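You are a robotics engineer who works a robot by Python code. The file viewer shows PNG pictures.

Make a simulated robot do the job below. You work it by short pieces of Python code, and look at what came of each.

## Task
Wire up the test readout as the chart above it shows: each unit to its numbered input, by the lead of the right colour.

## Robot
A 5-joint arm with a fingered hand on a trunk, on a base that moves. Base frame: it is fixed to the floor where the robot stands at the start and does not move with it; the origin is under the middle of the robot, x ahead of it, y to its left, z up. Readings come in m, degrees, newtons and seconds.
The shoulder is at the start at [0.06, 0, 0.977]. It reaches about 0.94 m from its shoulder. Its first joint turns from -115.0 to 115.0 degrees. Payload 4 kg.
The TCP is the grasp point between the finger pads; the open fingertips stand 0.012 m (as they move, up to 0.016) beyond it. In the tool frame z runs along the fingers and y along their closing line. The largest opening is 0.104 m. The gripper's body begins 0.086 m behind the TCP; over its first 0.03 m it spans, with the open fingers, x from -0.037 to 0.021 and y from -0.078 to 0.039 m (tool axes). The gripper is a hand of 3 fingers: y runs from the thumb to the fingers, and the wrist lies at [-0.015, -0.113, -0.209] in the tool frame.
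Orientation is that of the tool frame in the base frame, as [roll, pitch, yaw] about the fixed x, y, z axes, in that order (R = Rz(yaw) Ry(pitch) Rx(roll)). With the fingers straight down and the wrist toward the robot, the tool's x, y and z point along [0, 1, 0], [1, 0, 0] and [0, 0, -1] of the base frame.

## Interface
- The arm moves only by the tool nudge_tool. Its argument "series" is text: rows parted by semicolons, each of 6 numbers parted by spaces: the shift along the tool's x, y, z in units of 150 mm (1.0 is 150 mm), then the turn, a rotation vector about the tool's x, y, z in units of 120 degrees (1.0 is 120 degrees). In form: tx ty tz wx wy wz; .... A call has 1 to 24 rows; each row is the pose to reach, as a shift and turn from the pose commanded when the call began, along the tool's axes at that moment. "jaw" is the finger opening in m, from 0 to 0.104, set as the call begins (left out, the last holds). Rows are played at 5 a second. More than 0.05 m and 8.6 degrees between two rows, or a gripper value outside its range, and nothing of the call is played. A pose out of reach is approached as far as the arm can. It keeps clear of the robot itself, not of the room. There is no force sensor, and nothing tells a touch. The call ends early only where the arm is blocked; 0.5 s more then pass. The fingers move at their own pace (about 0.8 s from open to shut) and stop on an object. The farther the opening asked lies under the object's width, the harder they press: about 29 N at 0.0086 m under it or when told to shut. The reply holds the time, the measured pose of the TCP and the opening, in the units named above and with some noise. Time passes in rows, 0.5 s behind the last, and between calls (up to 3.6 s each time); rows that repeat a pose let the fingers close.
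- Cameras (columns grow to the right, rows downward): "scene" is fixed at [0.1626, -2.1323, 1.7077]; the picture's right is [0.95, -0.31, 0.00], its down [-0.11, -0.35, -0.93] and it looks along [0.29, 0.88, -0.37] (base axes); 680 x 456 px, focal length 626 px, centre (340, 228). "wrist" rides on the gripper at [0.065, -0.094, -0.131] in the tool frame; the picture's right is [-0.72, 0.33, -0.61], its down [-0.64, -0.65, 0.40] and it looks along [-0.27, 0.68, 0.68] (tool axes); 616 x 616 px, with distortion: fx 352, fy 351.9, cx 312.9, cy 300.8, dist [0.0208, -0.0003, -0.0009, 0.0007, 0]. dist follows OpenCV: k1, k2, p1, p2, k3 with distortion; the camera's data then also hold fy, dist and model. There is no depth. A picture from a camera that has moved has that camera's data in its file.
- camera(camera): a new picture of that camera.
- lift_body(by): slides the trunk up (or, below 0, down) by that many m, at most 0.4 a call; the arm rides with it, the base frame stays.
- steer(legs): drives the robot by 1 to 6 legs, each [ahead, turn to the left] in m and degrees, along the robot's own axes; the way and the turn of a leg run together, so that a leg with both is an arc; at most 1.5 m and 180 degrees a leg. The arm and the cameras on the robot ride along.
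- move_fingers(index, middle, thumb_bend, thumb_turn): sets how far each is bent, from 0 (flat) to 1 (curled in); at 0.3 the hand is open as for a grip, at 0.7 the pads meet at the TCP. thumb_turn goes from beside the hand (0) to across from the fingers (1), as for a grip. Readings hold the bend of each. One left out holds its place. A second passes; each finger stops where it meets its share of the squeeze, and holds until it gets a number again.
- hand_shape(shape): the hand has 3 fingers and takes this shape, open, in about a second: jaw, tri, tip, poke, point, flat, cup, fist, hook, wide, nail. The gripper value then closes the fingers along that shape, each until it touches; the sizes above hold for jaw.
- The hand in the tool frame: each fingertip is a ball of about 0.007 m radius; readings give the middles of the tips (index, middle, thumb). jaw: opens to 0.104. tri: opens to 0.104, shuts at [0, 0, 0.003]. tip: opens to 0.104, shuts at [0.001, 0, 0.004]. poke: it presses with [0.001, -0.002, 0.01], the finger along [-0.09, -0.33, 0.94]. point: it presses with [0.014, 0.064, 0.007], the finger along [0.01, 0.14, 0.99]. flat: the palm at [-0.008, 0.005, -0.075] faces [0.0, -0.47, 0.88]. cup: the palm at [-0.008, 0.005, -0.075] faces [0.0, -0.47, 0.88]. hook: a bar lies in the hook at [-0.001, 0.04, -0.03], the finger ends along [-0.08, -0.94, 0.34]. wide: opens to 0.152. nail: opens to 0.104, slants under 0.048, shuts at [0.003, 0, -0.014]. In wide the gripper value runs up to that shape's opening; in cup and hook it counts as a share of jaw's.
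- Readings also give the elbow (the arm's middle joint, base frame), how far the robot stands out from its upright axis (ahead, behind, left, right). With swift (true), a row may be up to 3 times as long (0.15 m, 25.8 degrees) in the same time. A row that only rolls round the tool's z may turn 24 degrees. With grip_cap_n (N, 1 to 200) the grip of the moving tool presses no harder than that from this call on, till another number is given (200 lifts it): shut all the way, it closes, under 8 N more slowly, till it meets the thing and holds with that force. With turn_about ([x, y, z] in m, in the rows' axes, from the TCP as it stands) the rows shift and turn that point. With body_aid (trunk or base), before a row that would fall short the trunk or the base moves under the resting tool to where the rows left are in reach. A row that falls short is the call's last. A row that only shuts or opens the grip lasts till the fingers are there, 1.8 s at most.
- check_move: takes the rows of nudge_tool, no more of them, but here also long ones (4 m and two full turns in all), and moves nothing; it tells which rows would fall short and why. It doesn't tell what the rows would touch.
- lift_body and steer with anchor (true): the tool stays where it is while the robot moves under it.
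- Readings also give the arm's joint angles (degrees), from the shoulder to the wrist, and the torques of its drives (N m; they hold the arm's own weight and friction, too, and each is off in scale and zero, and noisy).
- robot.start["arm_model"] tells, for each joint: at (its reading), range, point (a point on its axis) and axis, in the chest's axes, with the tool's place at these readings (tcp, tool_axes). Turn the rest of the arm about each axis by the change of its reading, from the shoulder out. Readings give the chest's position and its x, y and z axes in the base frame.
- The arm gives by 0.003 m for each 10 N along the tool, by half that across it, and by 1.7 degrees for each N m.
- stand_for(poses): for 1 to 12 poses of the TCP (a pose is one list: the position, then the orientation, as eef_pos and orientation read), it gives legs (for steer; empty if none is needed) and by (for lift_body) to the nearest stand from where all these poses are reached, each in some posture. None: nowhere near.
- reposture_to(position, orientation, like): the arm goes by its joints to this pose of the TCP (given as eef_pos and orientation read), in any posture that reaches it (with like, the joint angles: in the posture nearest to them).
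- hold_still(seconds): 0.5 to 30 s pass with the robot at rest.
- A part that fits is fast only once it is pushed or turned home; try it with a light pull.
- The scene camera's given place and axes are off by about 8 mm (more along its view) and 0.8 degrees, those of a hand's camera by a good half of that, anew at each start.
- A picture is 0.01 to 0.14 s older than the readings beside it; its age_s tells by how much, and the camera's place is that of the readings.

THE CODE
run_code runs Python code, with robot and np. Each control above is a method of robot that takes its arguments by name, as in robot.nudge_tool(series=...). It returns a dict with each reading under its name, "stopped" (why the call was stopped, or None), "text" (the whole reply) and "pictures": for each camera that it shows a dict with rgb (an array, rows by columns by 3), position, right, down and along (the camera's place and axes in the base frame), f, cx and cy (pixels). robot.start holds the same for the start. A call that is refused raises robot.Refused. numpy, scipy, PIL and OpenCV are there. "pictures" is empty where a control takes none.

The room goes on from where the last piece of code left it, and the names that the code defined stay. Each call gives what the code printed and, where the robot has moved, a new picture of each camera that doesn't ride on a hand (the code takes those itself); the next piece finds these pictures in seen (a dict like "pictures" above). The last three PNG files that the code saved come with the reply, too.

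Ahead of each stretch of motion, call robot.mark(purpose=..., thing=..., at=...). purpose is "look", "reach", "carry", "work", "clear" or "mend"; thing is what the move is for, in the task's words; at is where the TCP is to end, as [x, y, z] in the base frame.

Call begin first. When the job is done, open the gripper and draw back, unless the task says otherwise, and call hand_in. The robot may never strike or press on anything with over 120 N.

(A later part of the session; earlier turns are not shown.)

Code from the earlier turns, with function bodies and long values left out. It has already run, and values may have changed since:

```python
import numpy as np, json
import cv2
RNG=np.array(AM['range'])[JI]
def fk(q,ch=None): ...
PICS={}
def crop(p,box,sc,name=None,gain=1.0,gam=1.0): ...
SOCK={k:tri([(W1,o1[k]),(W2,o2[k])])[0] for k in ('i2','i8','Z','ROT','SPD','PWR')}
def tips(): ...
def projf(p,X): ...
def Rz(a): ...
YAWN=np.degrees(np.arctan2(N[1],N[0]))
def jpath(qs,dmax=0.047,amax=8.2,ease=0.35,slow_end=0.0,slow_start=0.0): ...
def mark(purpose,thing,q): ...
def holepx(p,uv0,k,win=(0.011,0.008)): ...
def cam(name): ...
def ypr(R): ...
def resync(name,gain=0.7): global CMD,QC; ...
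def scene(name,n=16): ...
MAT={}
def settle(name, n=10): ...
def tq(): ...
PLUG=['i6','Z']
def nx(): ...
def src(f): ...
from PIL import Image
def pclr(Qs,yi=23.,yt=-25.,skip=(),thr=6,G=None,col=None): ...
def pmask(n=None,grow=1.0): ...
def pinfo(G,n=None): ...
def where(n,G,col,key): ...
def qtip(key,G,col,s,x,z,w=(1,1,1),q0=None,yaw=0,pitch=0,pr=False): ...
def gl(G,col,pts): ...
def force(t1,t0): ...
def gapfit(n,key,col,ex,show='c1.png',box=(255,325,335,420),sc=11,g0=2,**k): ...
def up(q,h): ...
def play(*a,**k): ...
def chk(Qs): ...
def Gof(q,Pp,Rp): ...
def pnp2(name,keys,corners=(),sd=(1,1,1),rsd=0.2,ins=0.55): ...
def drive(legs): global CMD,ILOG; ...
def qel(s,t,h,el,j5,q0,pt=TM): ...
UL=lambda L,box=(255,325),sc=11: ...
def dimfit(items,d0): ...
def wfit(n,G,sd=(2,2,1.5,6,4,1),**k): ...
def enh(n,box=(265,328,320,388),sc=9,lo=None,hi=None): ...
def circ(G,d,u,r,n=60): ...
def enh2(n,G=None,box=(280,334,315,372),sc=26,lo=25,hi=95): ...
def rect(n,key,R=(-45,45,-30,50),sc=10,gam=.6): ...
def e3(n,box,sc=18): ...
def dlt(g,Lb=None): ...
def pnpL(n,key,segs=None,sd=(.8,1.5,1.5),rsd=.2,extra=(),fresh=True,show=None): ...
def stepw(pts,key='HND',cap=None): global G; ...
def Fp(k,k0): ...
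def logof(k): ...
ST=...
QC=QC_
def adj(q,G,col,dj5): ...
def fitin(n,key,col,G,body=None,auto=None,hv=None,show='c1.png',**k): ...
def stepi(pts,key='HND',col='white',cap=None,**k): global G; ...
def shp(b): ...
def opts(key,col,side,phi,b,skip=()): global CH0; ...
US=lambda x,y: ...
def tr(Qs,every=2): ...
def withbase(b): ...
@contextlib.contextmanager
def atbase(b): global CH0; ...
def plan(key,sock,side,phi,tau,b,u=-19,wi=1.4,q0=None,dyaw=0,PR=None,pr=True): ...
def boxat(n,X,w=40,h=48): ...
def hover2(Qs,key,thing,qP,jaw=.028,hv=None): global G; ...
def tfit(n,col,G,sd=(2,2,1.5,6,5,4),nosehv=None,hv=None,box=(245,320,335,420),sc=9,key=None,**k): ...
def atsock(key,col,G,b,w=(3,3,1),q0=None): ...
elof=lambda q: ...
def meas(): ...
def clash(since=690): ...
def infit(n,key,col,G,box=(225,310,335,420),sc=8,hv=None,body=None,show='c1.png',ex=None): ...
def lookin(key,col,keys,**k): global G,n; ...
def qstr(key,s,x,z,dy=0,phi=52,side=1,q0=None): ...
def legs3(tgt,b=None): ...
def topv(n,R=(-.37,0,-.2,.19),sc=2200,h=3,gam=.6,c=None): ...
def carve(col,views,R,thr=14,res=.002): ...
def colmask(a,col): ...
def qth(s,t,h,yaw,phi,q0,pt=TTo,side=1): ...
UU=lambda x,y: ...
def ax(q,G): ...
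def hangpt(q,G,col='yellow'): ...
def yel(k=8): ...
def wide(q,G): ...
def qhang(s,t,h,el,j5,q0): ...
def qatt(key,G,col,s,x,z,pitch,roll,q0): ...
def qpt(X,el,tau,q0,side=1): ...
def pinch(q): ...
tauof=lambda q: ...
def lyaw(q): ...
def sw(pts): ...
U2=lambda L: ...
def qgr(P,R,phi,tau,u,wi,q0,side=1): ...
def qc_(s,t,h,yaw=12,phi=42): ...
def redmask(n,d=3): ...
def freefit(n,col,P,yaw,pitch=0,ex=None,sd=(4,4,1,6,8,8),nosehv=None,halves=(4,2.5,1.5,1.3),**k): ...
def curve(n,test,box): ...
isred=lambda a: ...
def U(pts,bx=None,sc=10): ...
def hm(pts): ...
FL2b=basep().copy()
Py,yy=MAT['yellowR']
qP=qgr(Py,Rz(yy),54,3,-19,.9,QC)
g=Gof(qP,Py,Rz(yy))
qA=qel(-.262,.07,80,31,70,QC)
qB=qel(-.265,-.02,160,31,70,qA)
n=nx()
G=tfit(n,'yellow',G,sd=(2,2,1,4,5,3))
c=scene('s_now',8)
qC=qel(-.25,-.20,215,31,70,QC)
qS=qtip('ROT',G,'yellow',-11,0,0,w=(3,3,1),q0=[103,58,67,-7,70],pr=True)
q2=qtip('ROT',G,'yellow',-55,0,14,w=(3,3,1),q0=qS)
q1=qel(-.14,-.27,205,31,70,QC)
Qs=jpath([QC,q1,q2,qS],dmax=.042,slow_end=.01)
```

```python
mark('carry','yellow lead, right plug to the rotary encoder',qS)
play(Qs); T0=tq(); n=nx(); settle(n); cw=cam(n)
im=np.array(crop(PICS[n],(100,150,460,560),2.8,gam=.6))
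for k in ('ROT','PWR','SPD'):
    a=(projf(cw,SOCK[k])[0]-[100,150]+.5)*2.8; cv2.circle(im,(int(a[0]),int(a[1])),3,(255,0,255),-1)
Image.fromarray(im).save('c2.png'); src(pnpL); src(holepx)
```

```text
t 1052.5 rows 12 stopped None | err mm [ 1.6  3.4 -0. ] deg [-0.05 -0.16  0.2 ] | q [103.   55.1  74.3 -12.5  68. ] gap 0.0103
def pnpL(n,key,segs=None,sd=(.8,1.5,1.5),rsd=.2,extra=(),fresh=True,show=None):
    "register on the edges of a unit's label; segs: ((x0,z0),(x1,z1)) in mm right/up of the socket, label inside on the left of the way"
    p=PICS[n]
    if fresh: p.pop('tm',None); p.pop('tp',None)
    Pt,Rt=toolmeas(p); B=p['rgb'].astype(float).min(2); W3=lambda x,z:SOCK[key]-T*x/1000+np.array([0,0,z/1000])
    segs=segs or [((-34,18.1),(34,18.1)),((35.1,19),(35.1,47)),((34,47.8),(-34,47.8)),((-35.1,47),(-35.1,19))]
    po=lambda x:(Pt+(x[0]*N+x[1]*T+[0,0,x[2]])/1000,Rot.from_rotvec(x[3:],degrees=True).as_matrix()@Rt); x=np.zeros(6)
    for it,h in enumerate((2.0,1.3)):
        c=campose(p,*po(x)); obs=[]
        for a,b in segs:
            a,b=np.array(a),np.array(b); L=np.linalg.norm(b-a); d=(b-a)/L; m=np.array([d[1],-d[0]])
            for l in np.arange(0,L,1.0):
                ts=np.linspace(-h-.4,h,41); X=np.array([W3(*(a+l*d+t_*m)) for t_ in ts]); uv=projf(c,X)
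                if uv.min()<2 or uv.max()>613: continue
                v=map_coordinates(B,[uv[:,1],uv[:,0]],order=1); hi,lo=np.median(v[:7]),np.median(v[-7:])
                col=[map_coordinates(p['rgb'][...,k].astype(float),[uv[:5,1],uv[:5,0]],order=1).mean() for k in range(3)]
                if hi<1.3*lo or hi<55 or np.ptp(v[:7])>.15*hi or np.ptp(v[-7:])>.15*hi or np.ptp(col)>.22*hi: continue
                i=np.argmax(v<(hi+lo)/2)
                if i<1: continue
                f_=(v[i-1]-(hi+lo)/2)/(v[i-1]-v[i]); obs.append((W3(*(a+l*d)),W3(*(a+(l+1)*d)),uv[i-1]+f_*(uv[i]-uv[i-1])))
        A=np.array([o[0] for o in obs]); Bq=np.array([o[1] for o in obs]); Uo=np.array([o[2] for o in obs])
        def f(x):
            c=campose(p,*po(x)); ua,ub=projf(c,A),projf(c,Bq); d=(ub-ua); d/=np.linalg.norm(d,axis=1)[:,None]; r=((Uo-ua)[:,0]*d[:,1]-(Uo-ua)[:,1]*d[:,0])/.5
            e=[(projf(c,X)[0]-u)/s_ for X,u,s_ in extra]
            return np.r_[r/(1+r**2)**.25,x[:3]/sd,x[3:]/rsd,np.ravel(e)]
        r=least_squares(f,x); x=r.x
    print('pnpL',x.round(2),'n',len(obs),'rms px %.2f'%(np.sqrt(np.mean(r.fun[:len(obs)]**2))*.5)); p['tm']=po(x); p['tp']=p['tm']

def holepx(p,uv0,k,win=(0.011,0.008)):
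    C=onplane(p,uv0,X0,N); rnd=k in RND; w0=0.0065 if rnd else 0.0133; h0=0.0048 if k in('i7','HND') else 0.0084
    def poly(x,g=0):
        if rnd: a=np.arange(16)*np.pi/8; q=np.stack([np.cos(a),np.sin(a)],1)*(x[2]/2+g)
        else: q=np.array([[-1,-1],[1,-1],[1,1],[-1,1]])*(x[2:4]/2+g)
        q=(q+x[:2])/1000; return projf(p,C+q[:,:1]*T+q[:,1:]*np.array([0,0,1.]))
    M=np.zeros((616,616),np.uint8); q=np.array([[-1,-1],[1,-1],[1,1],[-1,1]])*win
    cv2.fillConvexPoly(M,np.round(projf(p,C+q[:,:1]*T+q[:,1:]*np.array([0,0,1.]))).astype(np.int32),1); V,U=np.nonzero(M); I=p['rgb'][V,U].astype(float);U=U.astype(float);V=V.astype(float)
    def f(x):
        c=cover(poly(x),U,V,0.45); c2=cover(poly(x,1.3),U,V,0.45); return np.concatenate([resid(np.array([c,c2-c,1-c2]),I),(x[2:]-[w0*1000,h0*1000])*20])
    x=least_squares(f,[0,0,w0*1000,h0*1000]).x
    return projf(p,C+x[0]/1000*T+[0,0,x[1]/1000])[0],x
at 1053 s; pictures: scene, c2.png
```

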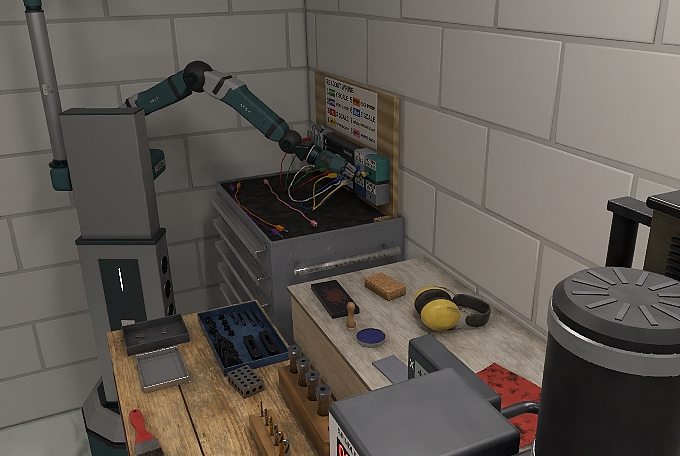

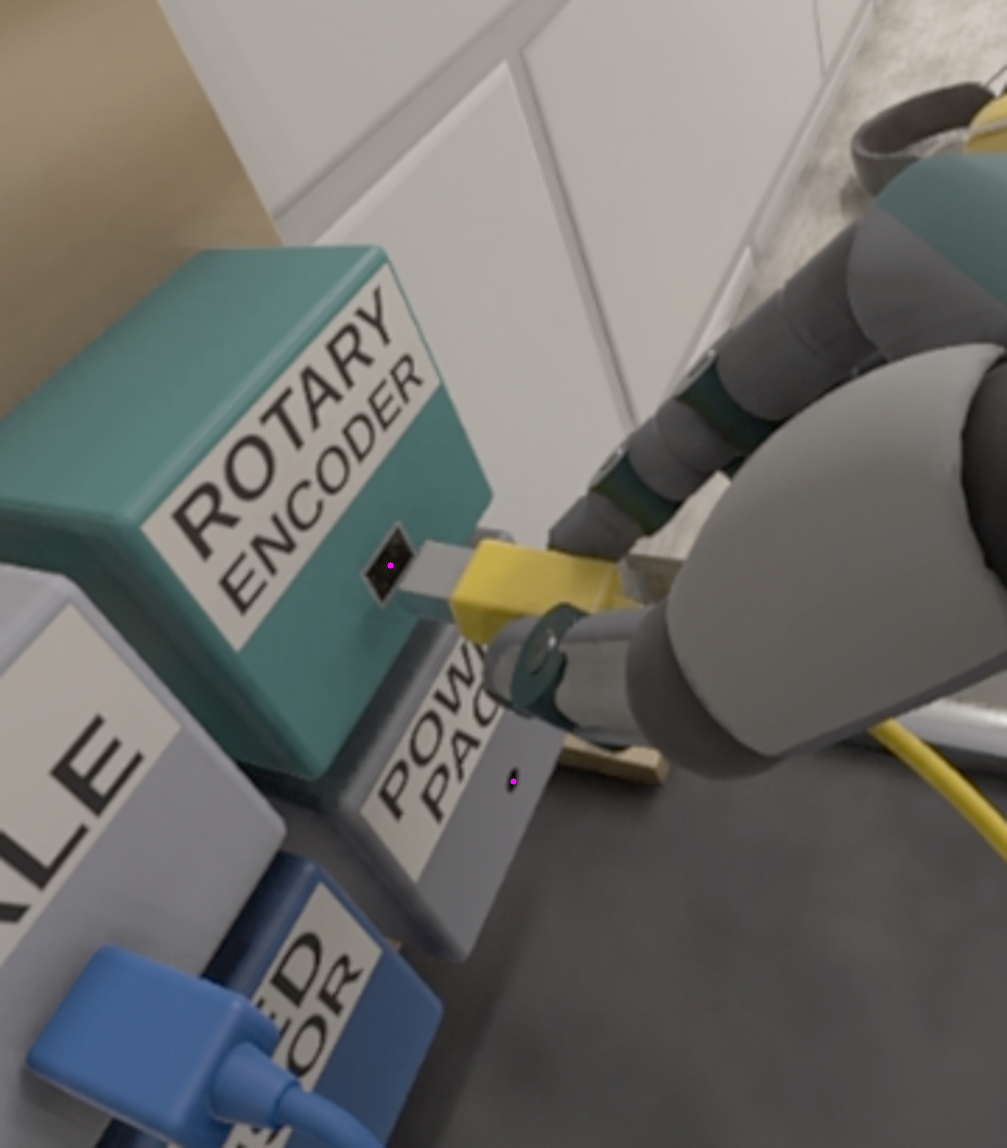

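```python
pnp2(n,['ROT','PWR'],sd=(1,1,1),rsd=.2)
G=tfit(n,'yellow',G,nosehv=(-.33,-.33,-.33),key='ROT',box=(220,310,330,420),sc=8,vsd=.4,sd=(1.5,1,1,3,3,3)); e=where(n,G,'yellow','ROT')
```

```text
pnp [-0.28  0.41  0.55 -0.02  0.16  0.01] res px [-0.07 -0.04  0.09  0.04]
tfit [ 0.9 -0.2  0.4 -0.9  0.2 -0.4 -0. ] sd [0.3 0.3 0.5 2.1 1.1 0.6 0.1] n 35 20 rms px 0.43
tau 1.2  phi 55.7 skew 1.6 index [-17.6 -13.1   0.3] thumb [-19.4  13.2   1. ]
tip (s,right,up) [-7.78 -3.23  0.22] ypr [ 0.8  0.1 -0.9]
at 1053 s; pictures: c1.png
```

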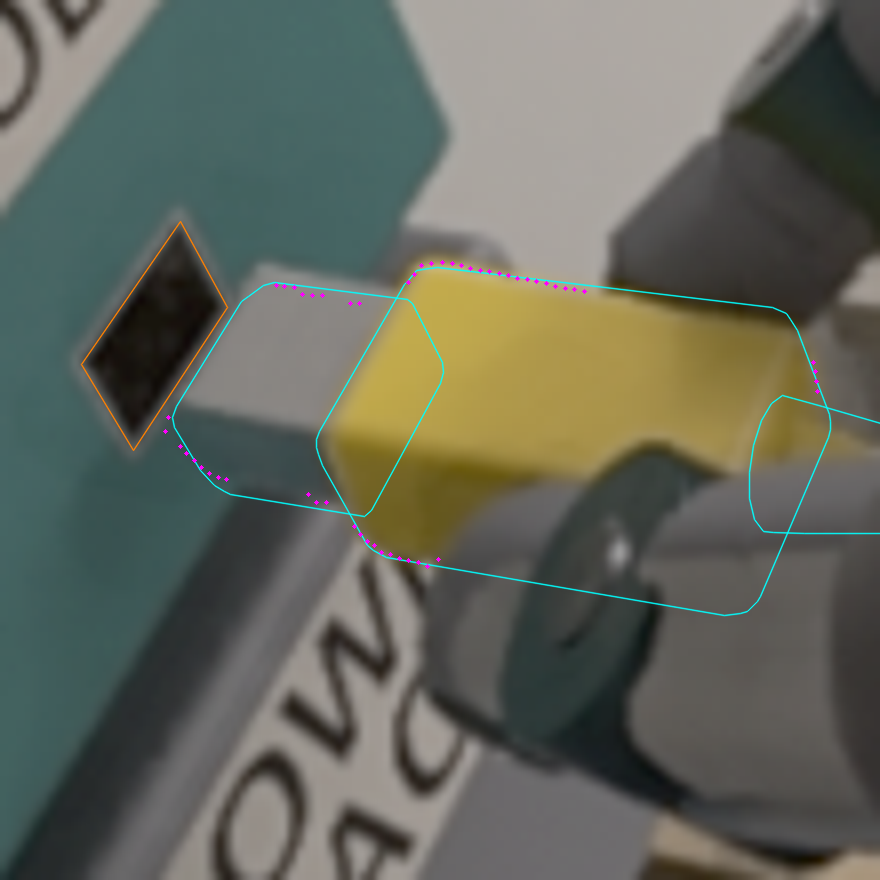

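```python
bx=(220,310,330,420)
G=tfit(n,'yellow',G,nose=U([(264,263),(320,272),(375,282),(238,299),(210,345),(180,396),(240,499),(300,509)],bx,8),body=U([(328,437),(352,392),(385,330),(660,305),(720,314),(780,323),(345,500)],bx,8),key='ROT',box=bx,sc=8,vsd=.4,sd=(1.5,1,1,3,3,4),halves=(1.6,1.3)); e=where(n,G,'yellow','ROT')
```

```text
tfit [-0.3  0.3 -0.6 -1.7 -3.1 -1.5  0. ] sd [0.3 0.3 0.5 1.9 0.8 0.7 0.1] n 43 8 rms px 0.30
tau 3.1  phi 52.6 skew 3.0 index [-16.9 -13.4   0.5] thumb [-19.4  12.9   2.1]
tip (s,right,up) [-8.08 -2.72  1.23] ypr [-0.7 -3.  -2.6]
at 1053 s; pictures: c1.png
```

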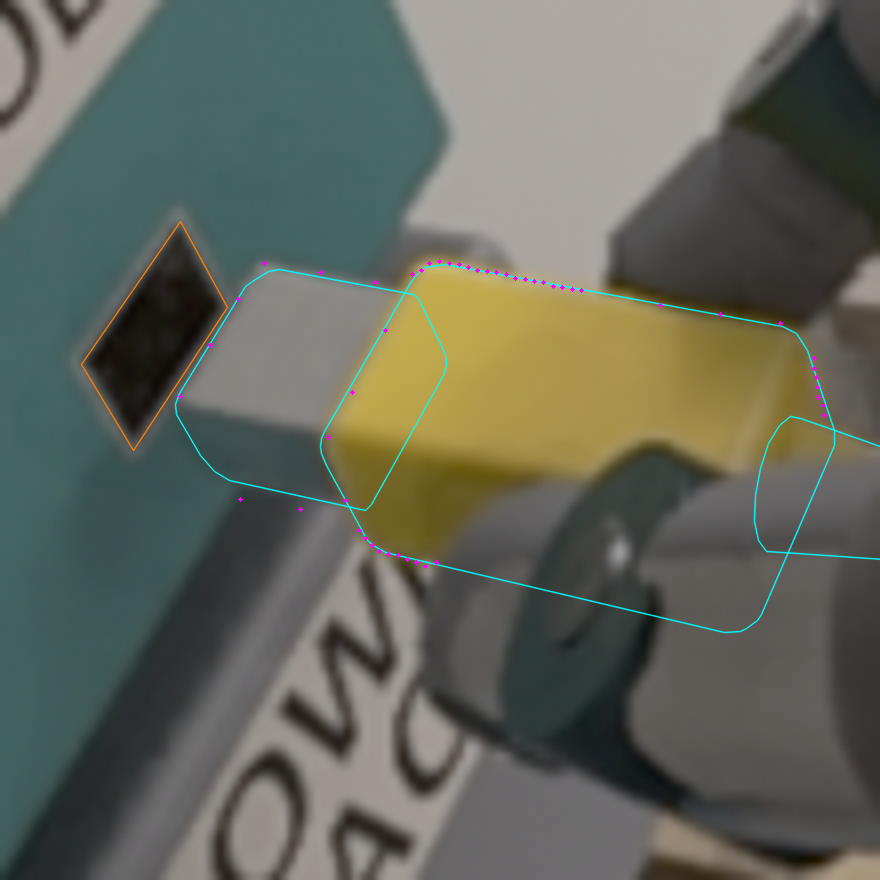

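```python
resync(n,1)
qa=qatt('ROT',G,'yellow',-5,0,.2,-2,-1.5,QC); qb=qatt('ROT',G,'yellow',-2,0,0,-1.5,-1,qa); print(ypr(Rz(YAWN).T@fk(qb)[1]@G[1]))
mark('work','yellow lead: plug into the rotary encoder',qb)
play([qa,qb]); n=nx(); settle(n); print(force(tq(),T0)); pnpL(n,'ROT',extra=[(SOCK['PWR'],holepx(cam(n),projf(cam(n),SOCK['PWR'])[0],'PWR')[0],.2)])
G=tfit(n,'yellow',G,key='ROT',box=bx,sc=8,vsd=.4,sd=(.5,.4,.4,1,1,1)); e=where(n,G,'yellow','ROT')
```

```text
[-0.6 -1.5 -1. ]
t 1053.3 rows 2 stopped None | err mm [-0.6 -0.6  0.7] deg [-0.09  0.18  0.08] | q [102.9  56.1  70.6  -7.4  68. ] gap 0.0103
[-0.1  0.5 -0.1]
pnpL [ 0.43  0.36 -0.04 -0.02  0.04 -0.05] n 164 rms px 0.04
tfit [ 0.2  0.   0.   0.  -0.7  0.1  0.1] sd [0.2 0.2 0.3 0.9 0.9 0.7 0.1] n 38 0 rms px 0.21
tau 3.1  phi 51.9 skew 2.9 index [-17.1 -13.4   0.5] thumb [-19.5  12.8   2. ]
tip (s,right,up) [-2.07 -0.13  0.57] ypr [-0.6 -1.9 -1. ]
at 1053 s; pictures: scene, c1.png
```

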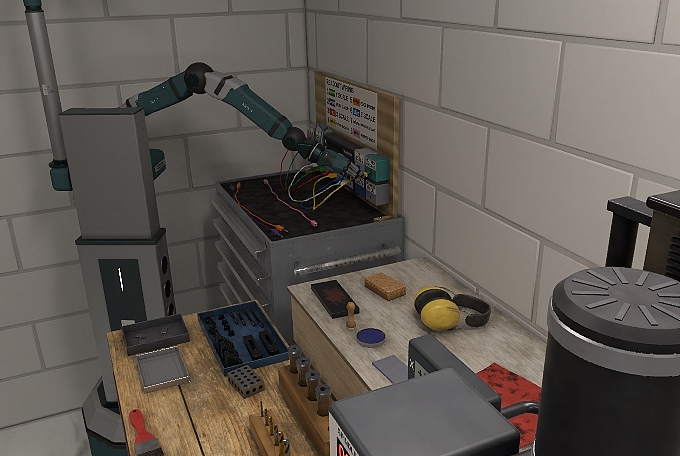

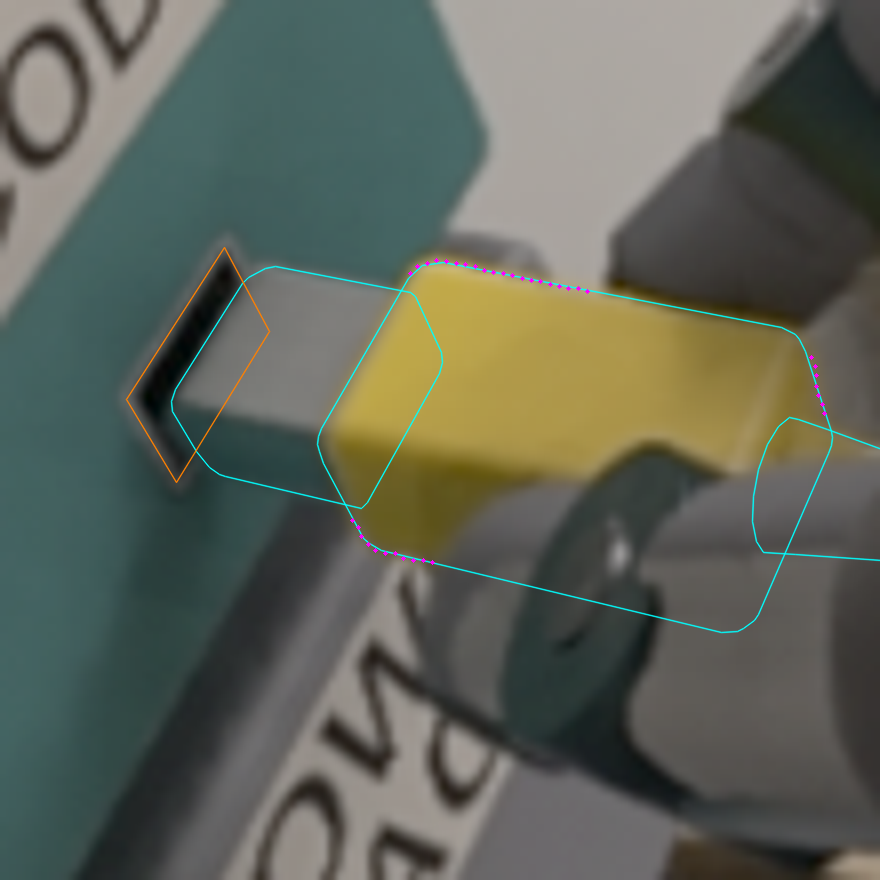

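```python
def lookL(key,col,**k):
    global G,n
    n=nx(); settle(n); print('force',force(tq(),T0),'gap',ST['finger_gap']); pnpL(n,key); G=infit(n,key,col,G,**k)
play(gl(G,'yellow',[(1.5,.1,-.3),(3.5,.1,-.3),(6,.1,-.2),(8.5,.1,-.1)])); lookL('ROT','yellow',box=bx)
```

```text
t 1054.6 rows 4 stopped None | err mm [-1.1 -1.2 -0.3] deg [ 0.    0.31 -0.02] | q [102.6  57.2  68.6  -6.3  68.2] gap 0.0103
force [-3.1  1.3 -0.5] gap 0.0103
pnpL [-0.8   0.16 -0.44 -0.02  0.08 -0.02] n 164 rms px 0.05
depth,yaw,pitch,roll [ 3.3  0.5 -2.6 -0.3] sd [0.4 1.2 1.8 2.2] off [-0.07 -0.  ] n 37 cost 3.6 TCP [-30.1   1.1   1.7]
tau 2.6  phi 51.2 skew 2.0 index [-16.4 -13.3  -0.1] thumb [-18.8  13.1   1.5]
at 1055 s; pictures: scene, c1.png
```

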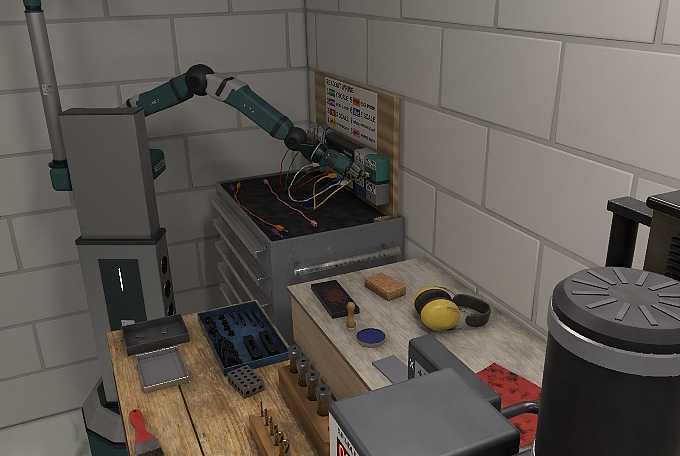

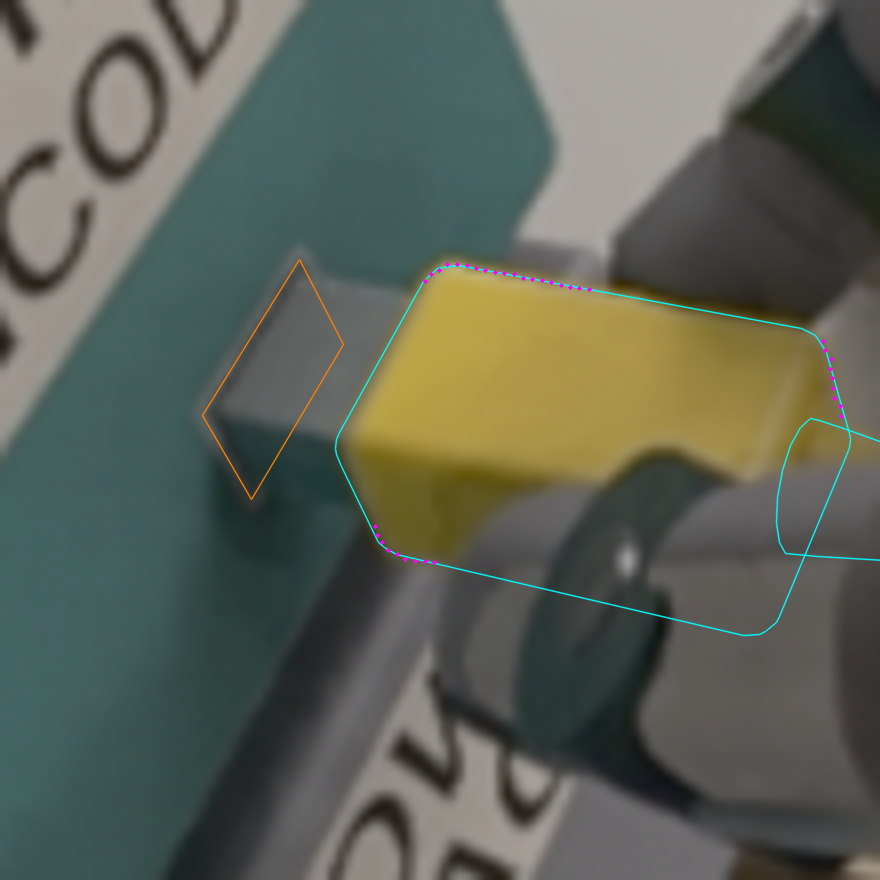

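```python
play(hm([(1.5,0,.3),(4,0,.6),(6.5,0,.8),(9,0,.9)]),cap=12); lookL('ROT','yellow',box=bx)
```

```text
t 1055.7 rows 4 stopped None | err mm [-4.6 -1.5  0.6] deg [-0.03 -0.04 -0.22] | q [102.3  58.1  66.8  -5.7  68.5] gap 0.0084
force [-13.1   2.7   0.5] gap 0.0084
pnpL [-0.4   0.19  0.27 -0.02  0.06 -0.03] n 164 rms px 0.05
depth,yaw,pitch,roll [ 7.2  2.8  3.2 -0.6] sd [0.3 1.1 1.8 2.3] off [-0.19  0.1 ] n 28 cost 3.7 TCP [-24.5   1.6   4. ]
tau 2.8  phi 57.7 skew 0.0 index [-15.3 -12.9  -0.4] thumb [-17.5  11.6  -0. ]
at 1056 s; pictures: scene, c1.png
```

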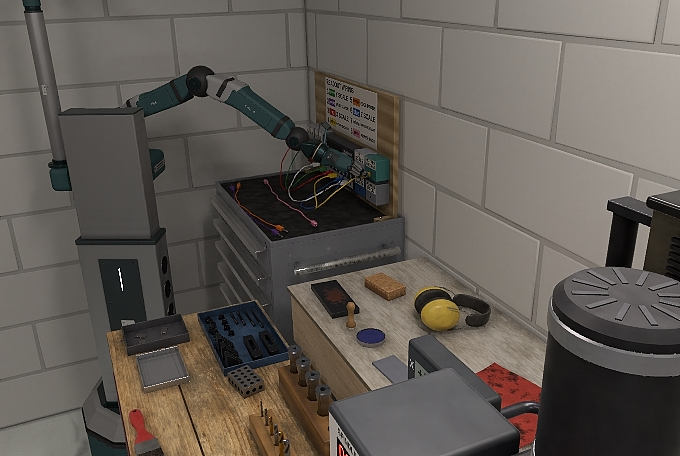

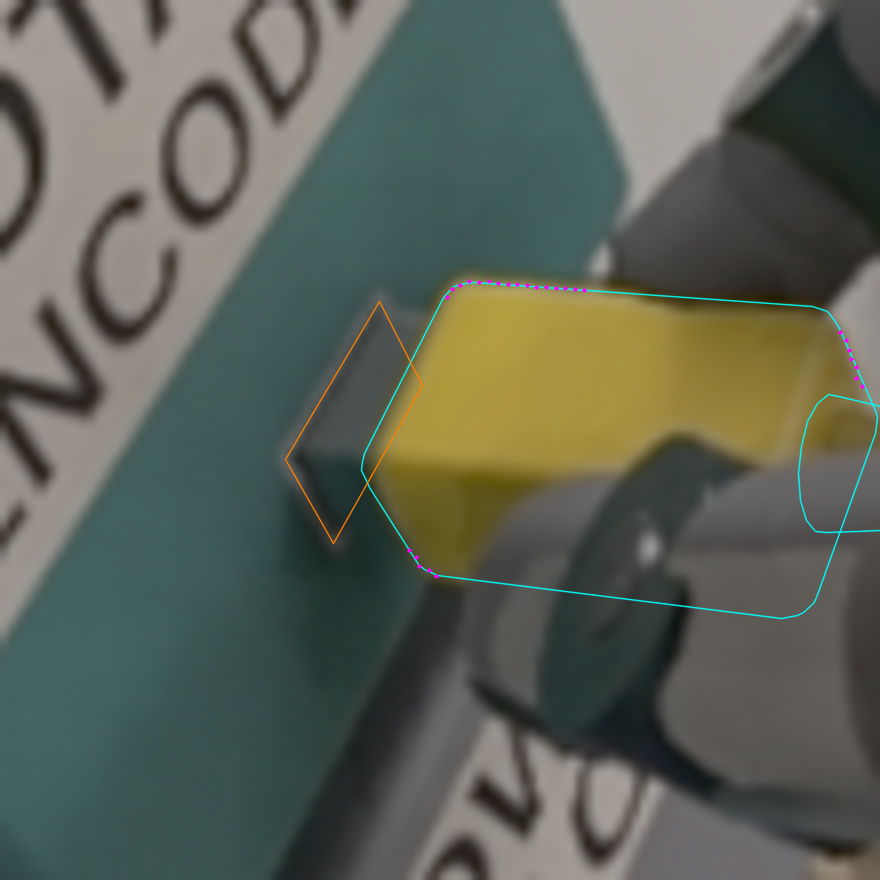

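```python
play(hm([(1,-.3,-1.2),(3.5,-.5,-1.8),(6,-.5,-2),(8.5,-.5,-2)]),cap=18); lookL('ROT','yellow',box=bx)
```

```text
t 1056.8 rows 4 stopped None | err mm [-7.7 -1.8  2.1] deg [ 0.12  0.24 -0.31] | q [102.   59.   64.9  -4.4  68.7] gap 0.0101
settled after 3
force [-16.5   4.6  -0.5] gap 0.0101
pnpL [-0.86  0.12 -0.06  0.03  0.09 -0.06] n 164 rms px 0.05
depth,yaw,pitch,roll [ 8.8  3.9 -1.  -1.1] sd [0.4 1.4 1.8 3.7] off [-0.1   0.08] n 19 cost 8.7 TCP [-19.5   0.9   3.3]
tau 3.6  phi 53.4 skew -1.0 index [ -9.1 -12.8   4.4] thumb [-15.8  11.4   1. ]
at 1057 s; pictures: scene, c1.png
```

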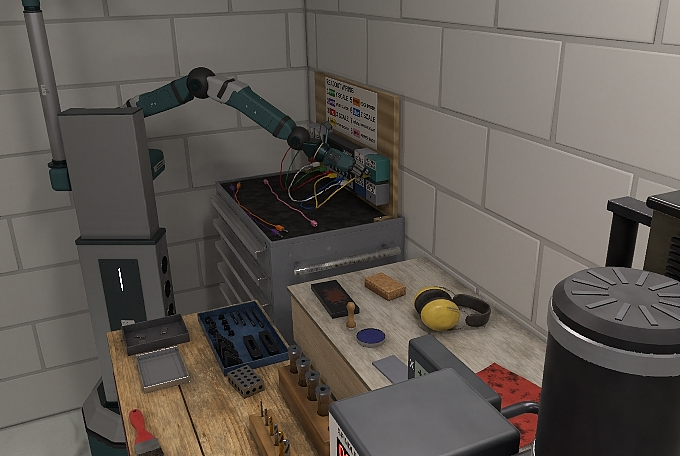

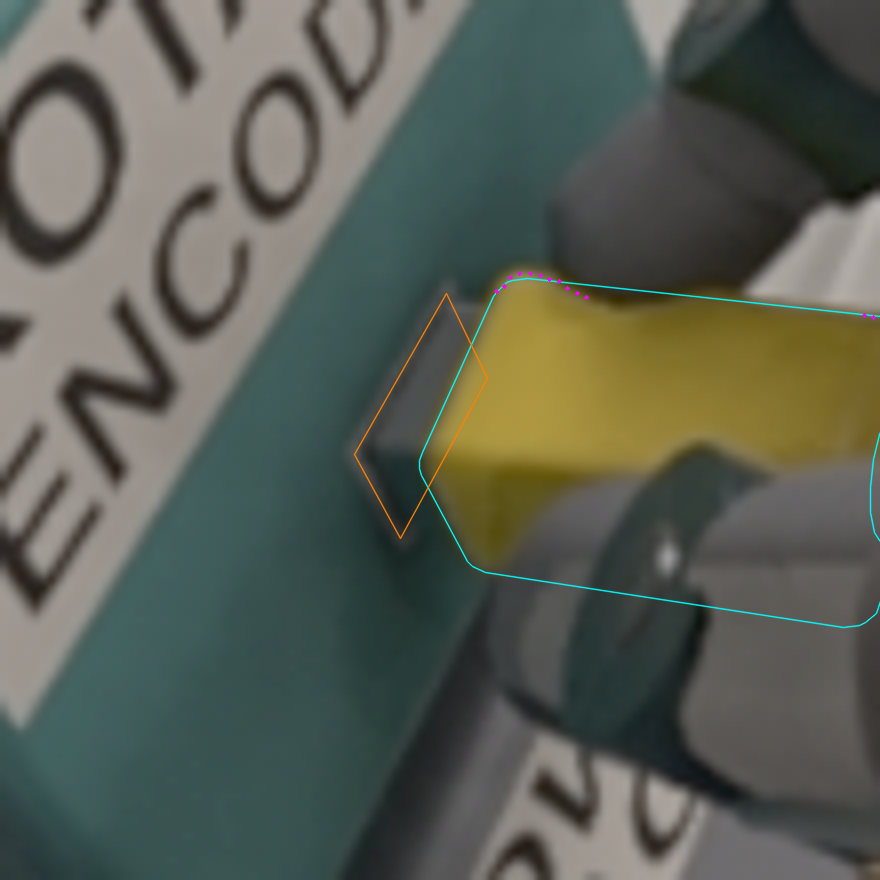

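```python
play(hm([(-4,.4,.3),(-8.5,.8,.6)]),cap=8)
play([QC],jaw=.021,cap=5)
n=nx(); settle(n); pnpL(n,'ROT'); Gs=gapfit(n,'ROT','yellow',pmask(n),g0=4,box=(240,310,350,420),sc=8); resync(n,1)
q,tau=qstr('ROT',-42,0,.5,dy=0); print(q.round(1),tau,QC.round(1))
```

```text
t 1057.7 rows 2 stopped None | err mm [-0.1 -0.4  3.2] deg [ 0.05 -0.35 -0.23] | q [102.2  58.5  65.9  -5.4  68.8] gap 0.0084
t 1059.0 rows 1 stopped None | err mm [ 0.  -0.1  0.1] deg [ 0.08 -0.08 -0.07] | q [102.1  58.8  65.6  -5.3  68.7] gap 0.0244
pnpL [-0.12  0.22 -0.02  0.02  0.04 -0.07] n 164 rms px 0.04
efit [-0.4 -0.3  0.4 -0.8  0.7  1.4  0. ] sd [0.4 0.2 0.3 2.1 1.6 1.3 0.1] n 34 0 rms px 0.19
tau 3.1  phi 55.1 skew 1.5 index [-10.5 -17.3  -2.3] thumb [-12.8  19.1  -0.5]
gap 4.4 [0.5 0.4] [ 1.4  0.7 -0.8]
[103.2  55.1  69.5   0.1  71.7] 7.863807521622208 [102.   58.8  65.7  -5.3  68.8]
at 1059 s; pictures: scene, c1.png
```

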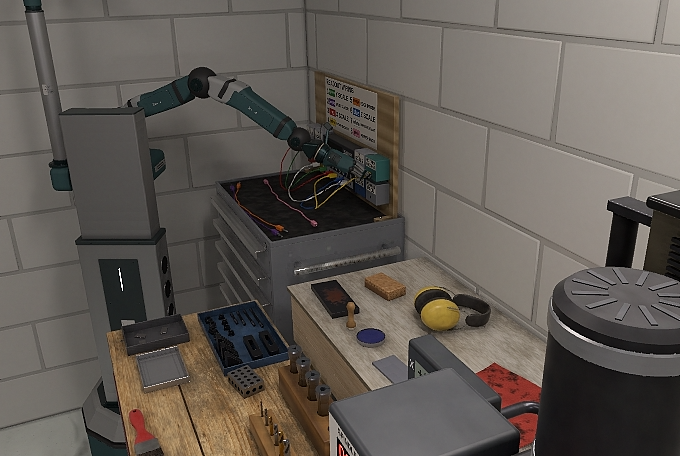

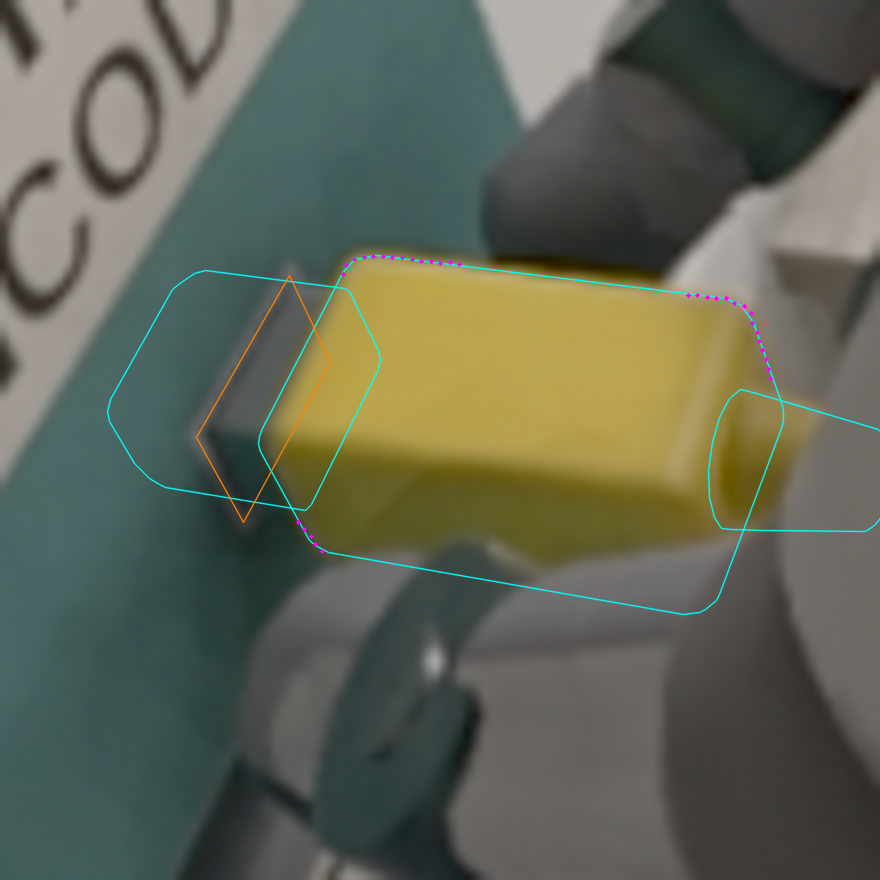

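```python
qs=lambda key,s,x=0,z=0,dy=3.5,phi=52,side=1:qstr(key,s,x,z,dy=dy,phi=phi,side=side)[0]
print(tauof(qs('ROT',-42)))
play([qs('ROT',-28,.5,.5),qs('ROT',-42.5,.5,.3)]); play([QC],jaw=.0055,cap=200); T0=tq()
play([qs('ROT',s_,.3,0) for s_ in (-39,-35,-31,-28)])
n=nx(); settle(n); print(force(tq(),T0),ST['finger_gap'],tips().round(4)); pnpL(n,'ROT'); Gs=gapfit(n,'ROT','yellow',pmask(n),g0=2,box=(200,300,330,420),sc=7)
```

```text
0.4210674900842655
t 1059.8 rows 2 stopped None | err mm [-0.9 -0.4  1.7] deg [-0.11 -0.18 -0.16] | q [103.4  54.8  72.6  -8.   65.1] gap 0.0242
t 1061.5 rows 1 stopped None | err mm [-0.8 -0.4  1. ] deg [-0.06 -0.09 -0.16] | q [103.4  54.9  72.5  -7.8  65.1] gap 0.0068
t 1062.8 rows 4 stopped None | err mm [-7.7 -4.1  1.5] deg [-0.11  0.5  -0.2 ] | q [103.   56.4  68.8  -4.1  65.9] gap 0.0064
[-14.4   3.5  -0.4] 0.0064 [[ 0.0003  0.0079  0.0028]
 [-0.0093 -0.002  -0.0566]
 [-0.001  -0.0082  0.0021]]
pnpL [ 0.05  0.53  0.05 -0.02  0.02 -0.03] n 164 rms px 0.04
efit [-2.1 -0.2  0.3 -0.4 -0.5  3.5  0.1] sd [0.3 0.2 0.3 2.2 2.1 1.4 0.1] n 72 0 rms px 0.18
tau 2.3  phi 51.1 skew -0.3 index [-33.1  -9.    1.8] thumb [-34.4   7.1   1.8]
gap 4.1 [0.5 0.2] [ 3.5 -0.5 -0.4]
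at 1063 s; pictures: scene, c1.png
```

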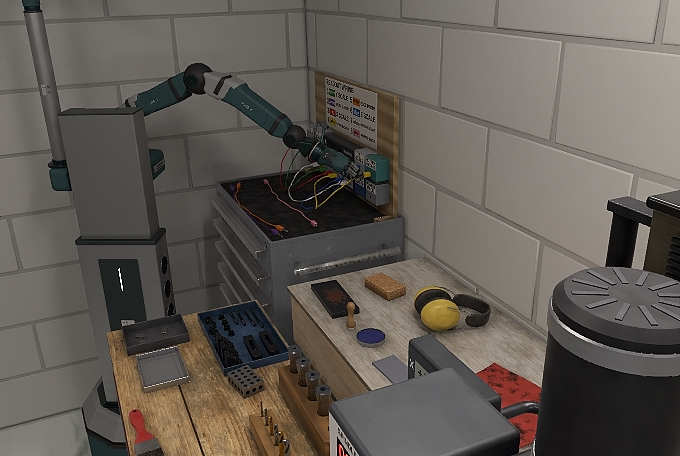

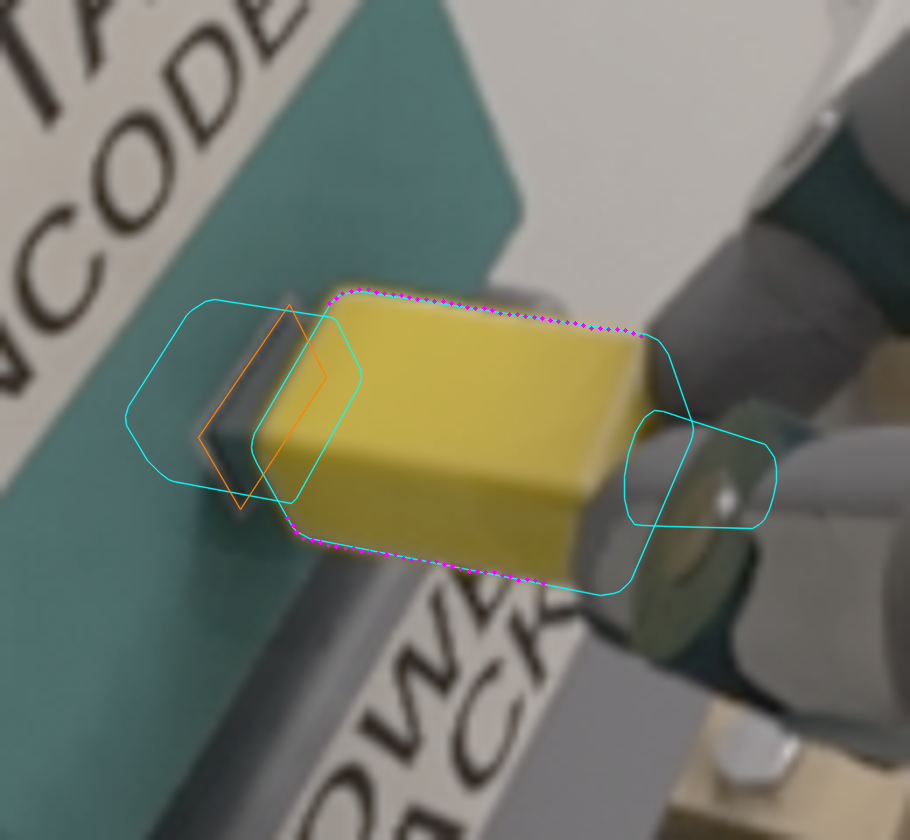

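```python
play([qs('ROT',s_,x_,z_) for s_,x_,z_ in ((-28,-2,-.3),(-27,-4,-.6),(-24.5,-5,-.8),(-22,-5.5,-1))])
n=nx(); settle(n); print(force(tq(),T0),ST['finger_gap'],tips().round(4)); pnpL(n,'ROT'); Gs=gapfit(n,'ROT','yellow',pmask(n),g0=2,box=(200,300,330,420),sc=7)
```

```text
t 1064.1 rows 4 stopped None | err mm [-9.7 -5.5  2.2] deg [-0.11  0.3  -0.42] | q [102.6  56.6  68.   -2.7  67.1] gap 0.0052
[-19.4   7.    1.7] 0.0052 [[ 0.0021  0.0068  0.0042]
 [-0.0093 -0.0038 -0.0515]
 [-0.001  -0.0082  0.0027]]
pnpL [-0.41 -0.58 -0.11 -0.    0.05 -0.05] n 164 rms px 0.04
efit [ 2.   0.1  0.   0.5 -1.  -0.7  0.2] sd [0.3 0.2 0.3 2.2 2.1 1.3 0.1] n 69 0 rms px 0.16
tau 2.7  phi 50.6 skew 3.6 index [-31.3  -7.2   3.3] thumb [-35.4   7.7   2.5]
gap 0.0 [-0.1 -0.1] [-0.7 -1.   0.5]
at 1064 s; pictures: scene, c1.png
```

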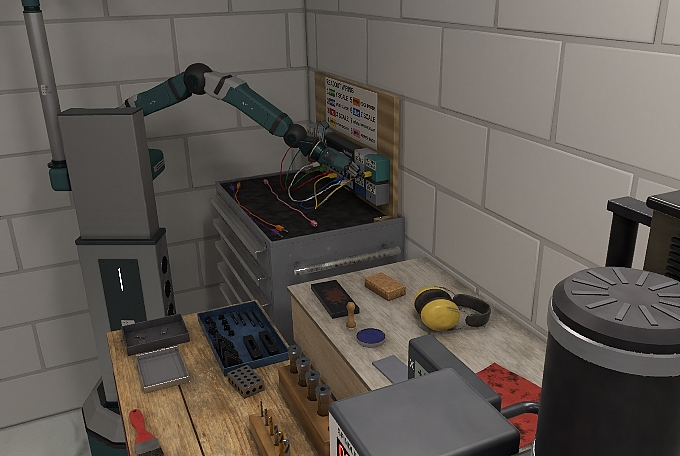

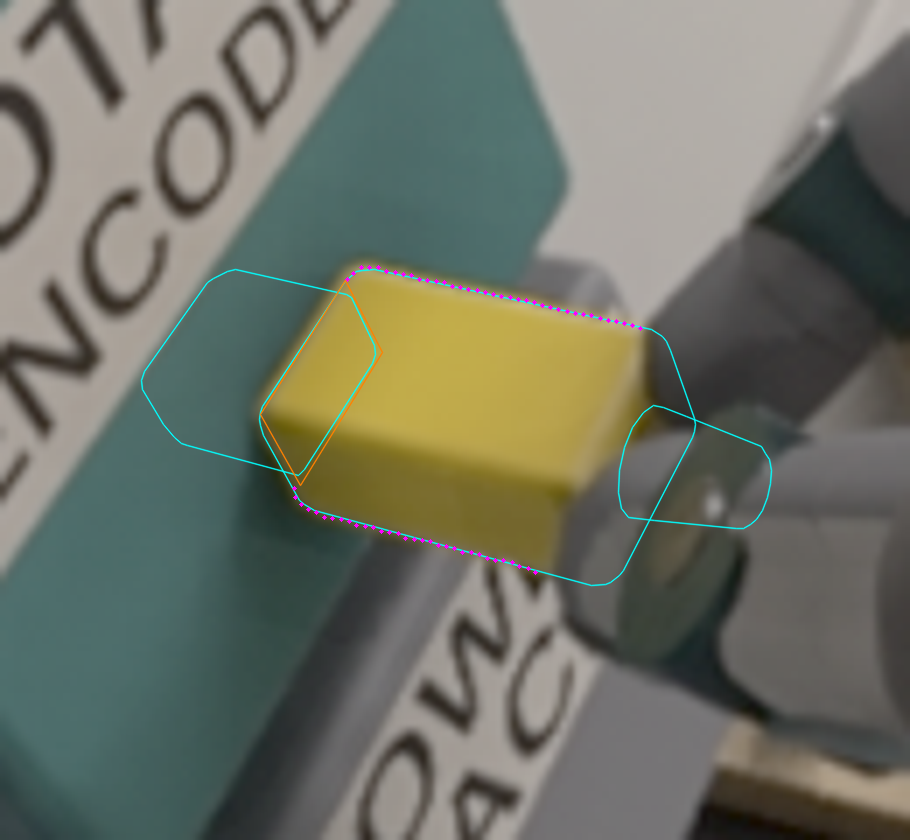

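```python
play([qs('ROT',s_,x_,z_) for s_,x_,z_ in ((-27,-3,-.5),(-32,-.5,0),(-35.5,.5,.3),(-37.5,1,.4))])
n=nx(); settle(n); print(force(tq(),T0),ST['finger_gap']); pnpL(n,'ROT'); Gs=gapfit(n,'ROT','yellow',pmask(n),g0=.5,box=(200,300,330,420),sc=7)
```

```text
t 1065.4 rows 4 stopped None | err mm [ 0.1 -0.2  1.6] deg [-0.07  0.18 -0.06] | q [103.2  55.7  70.6  -6.2  65.3] gap 0.0025
[ 3.1 -0.4 -0.1] 0.0025
pnpL [-0.09 -0.16 -0.38  0.    0.02 -0.03] n 164 rms px 0.04
efit [ 0.6  0.  -0.   0.6  0.5 -1.3  0.1] sd [0.3 0.2 0.3 1.9 1.1 0.7 0.1] n 87 0 rms px 0.22
tau 0.1  phi 52.2 skew 4.7 index [-36.  -10.1   1.1] thumb [-38.6   7.3   0.8]
gap -0.1 [-0.1  0. ] [-1.3  0.5  0.6]
at 1065 s; pictures: scene, c1.png
```

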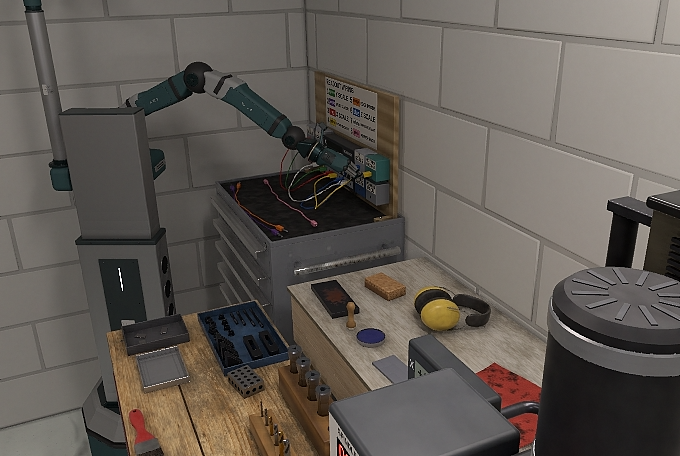

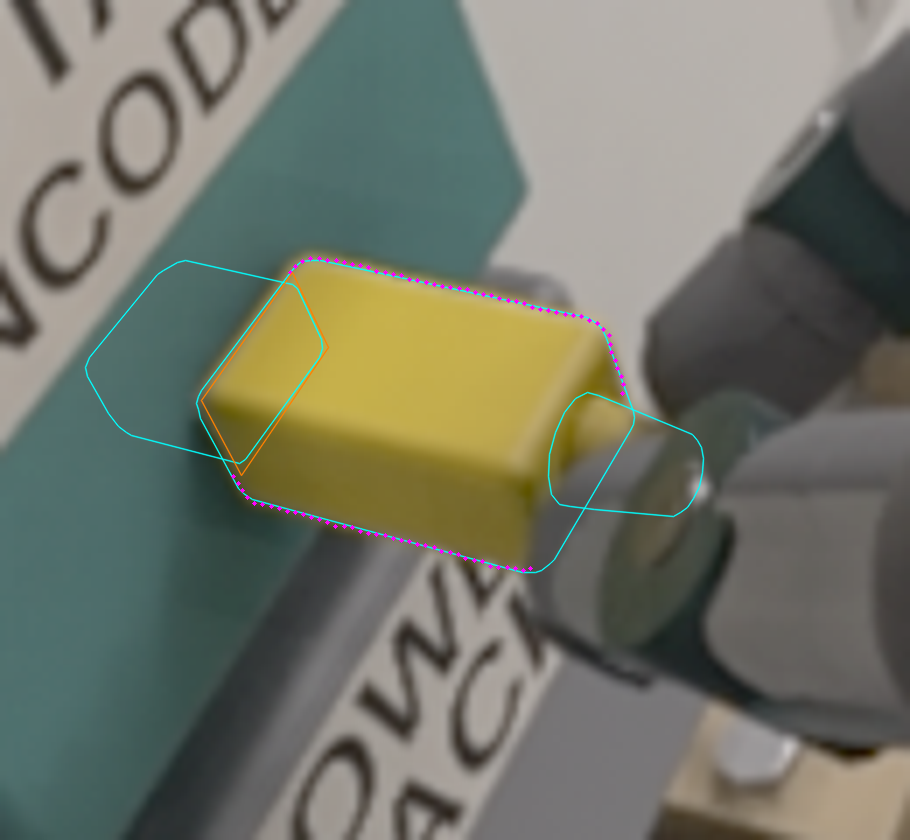

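```python
mark('clear','yellow lead in the rotary encoder',up(QC,60))
play([qs('ROT',-36.5,.5,.4)],jaw=.024,cap=5)
PLUG.append('ROT')
q1=hm([(-6,-1,14)])[0]; q2=qel(-.10,-.375,215,36,66,QC); q3=qel(-.22,-.33,215,45,60,QC)
Qs=jpath([QC,q1,q2,q3],slow_start=.008,dmax=.042); print(len(Qs),pclr(Qs,19,-20,thr=3)); print(chk(Qs)[:40])
play(Qs)
n=nx(); settle(n); Image.fromarray(topv(n,R=(-.38,0.02,-.5,-.1),sc=2500,h=7)).save('c1.png')
c=scene('s_now',12); crop(dict(rgb=c['rgb']),(225,130,400,250),7,'c2.png',gam=.7); print(RNG); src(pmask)
```

```text
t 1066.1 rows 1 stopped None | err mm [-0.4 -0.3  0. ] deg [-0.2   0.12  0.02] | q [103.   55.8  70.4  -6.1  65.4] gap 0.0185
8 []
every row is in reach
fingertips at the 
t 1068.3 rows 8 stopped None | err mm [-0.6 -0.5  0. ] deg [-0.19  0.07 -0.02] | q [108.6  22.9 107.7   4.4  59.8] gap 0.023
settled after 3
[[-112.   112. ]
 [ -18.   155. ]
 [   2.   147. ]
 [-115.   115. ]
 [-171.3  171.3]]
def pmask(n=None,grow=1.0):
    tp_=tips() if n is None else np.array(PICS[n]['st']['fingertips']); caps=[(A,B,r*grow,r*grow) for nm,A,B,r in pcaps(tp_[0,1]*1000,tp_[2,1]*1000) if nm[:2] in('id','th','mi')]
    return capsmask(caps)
at 1068 s; pictures: scene, c1.png, c2.png
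```

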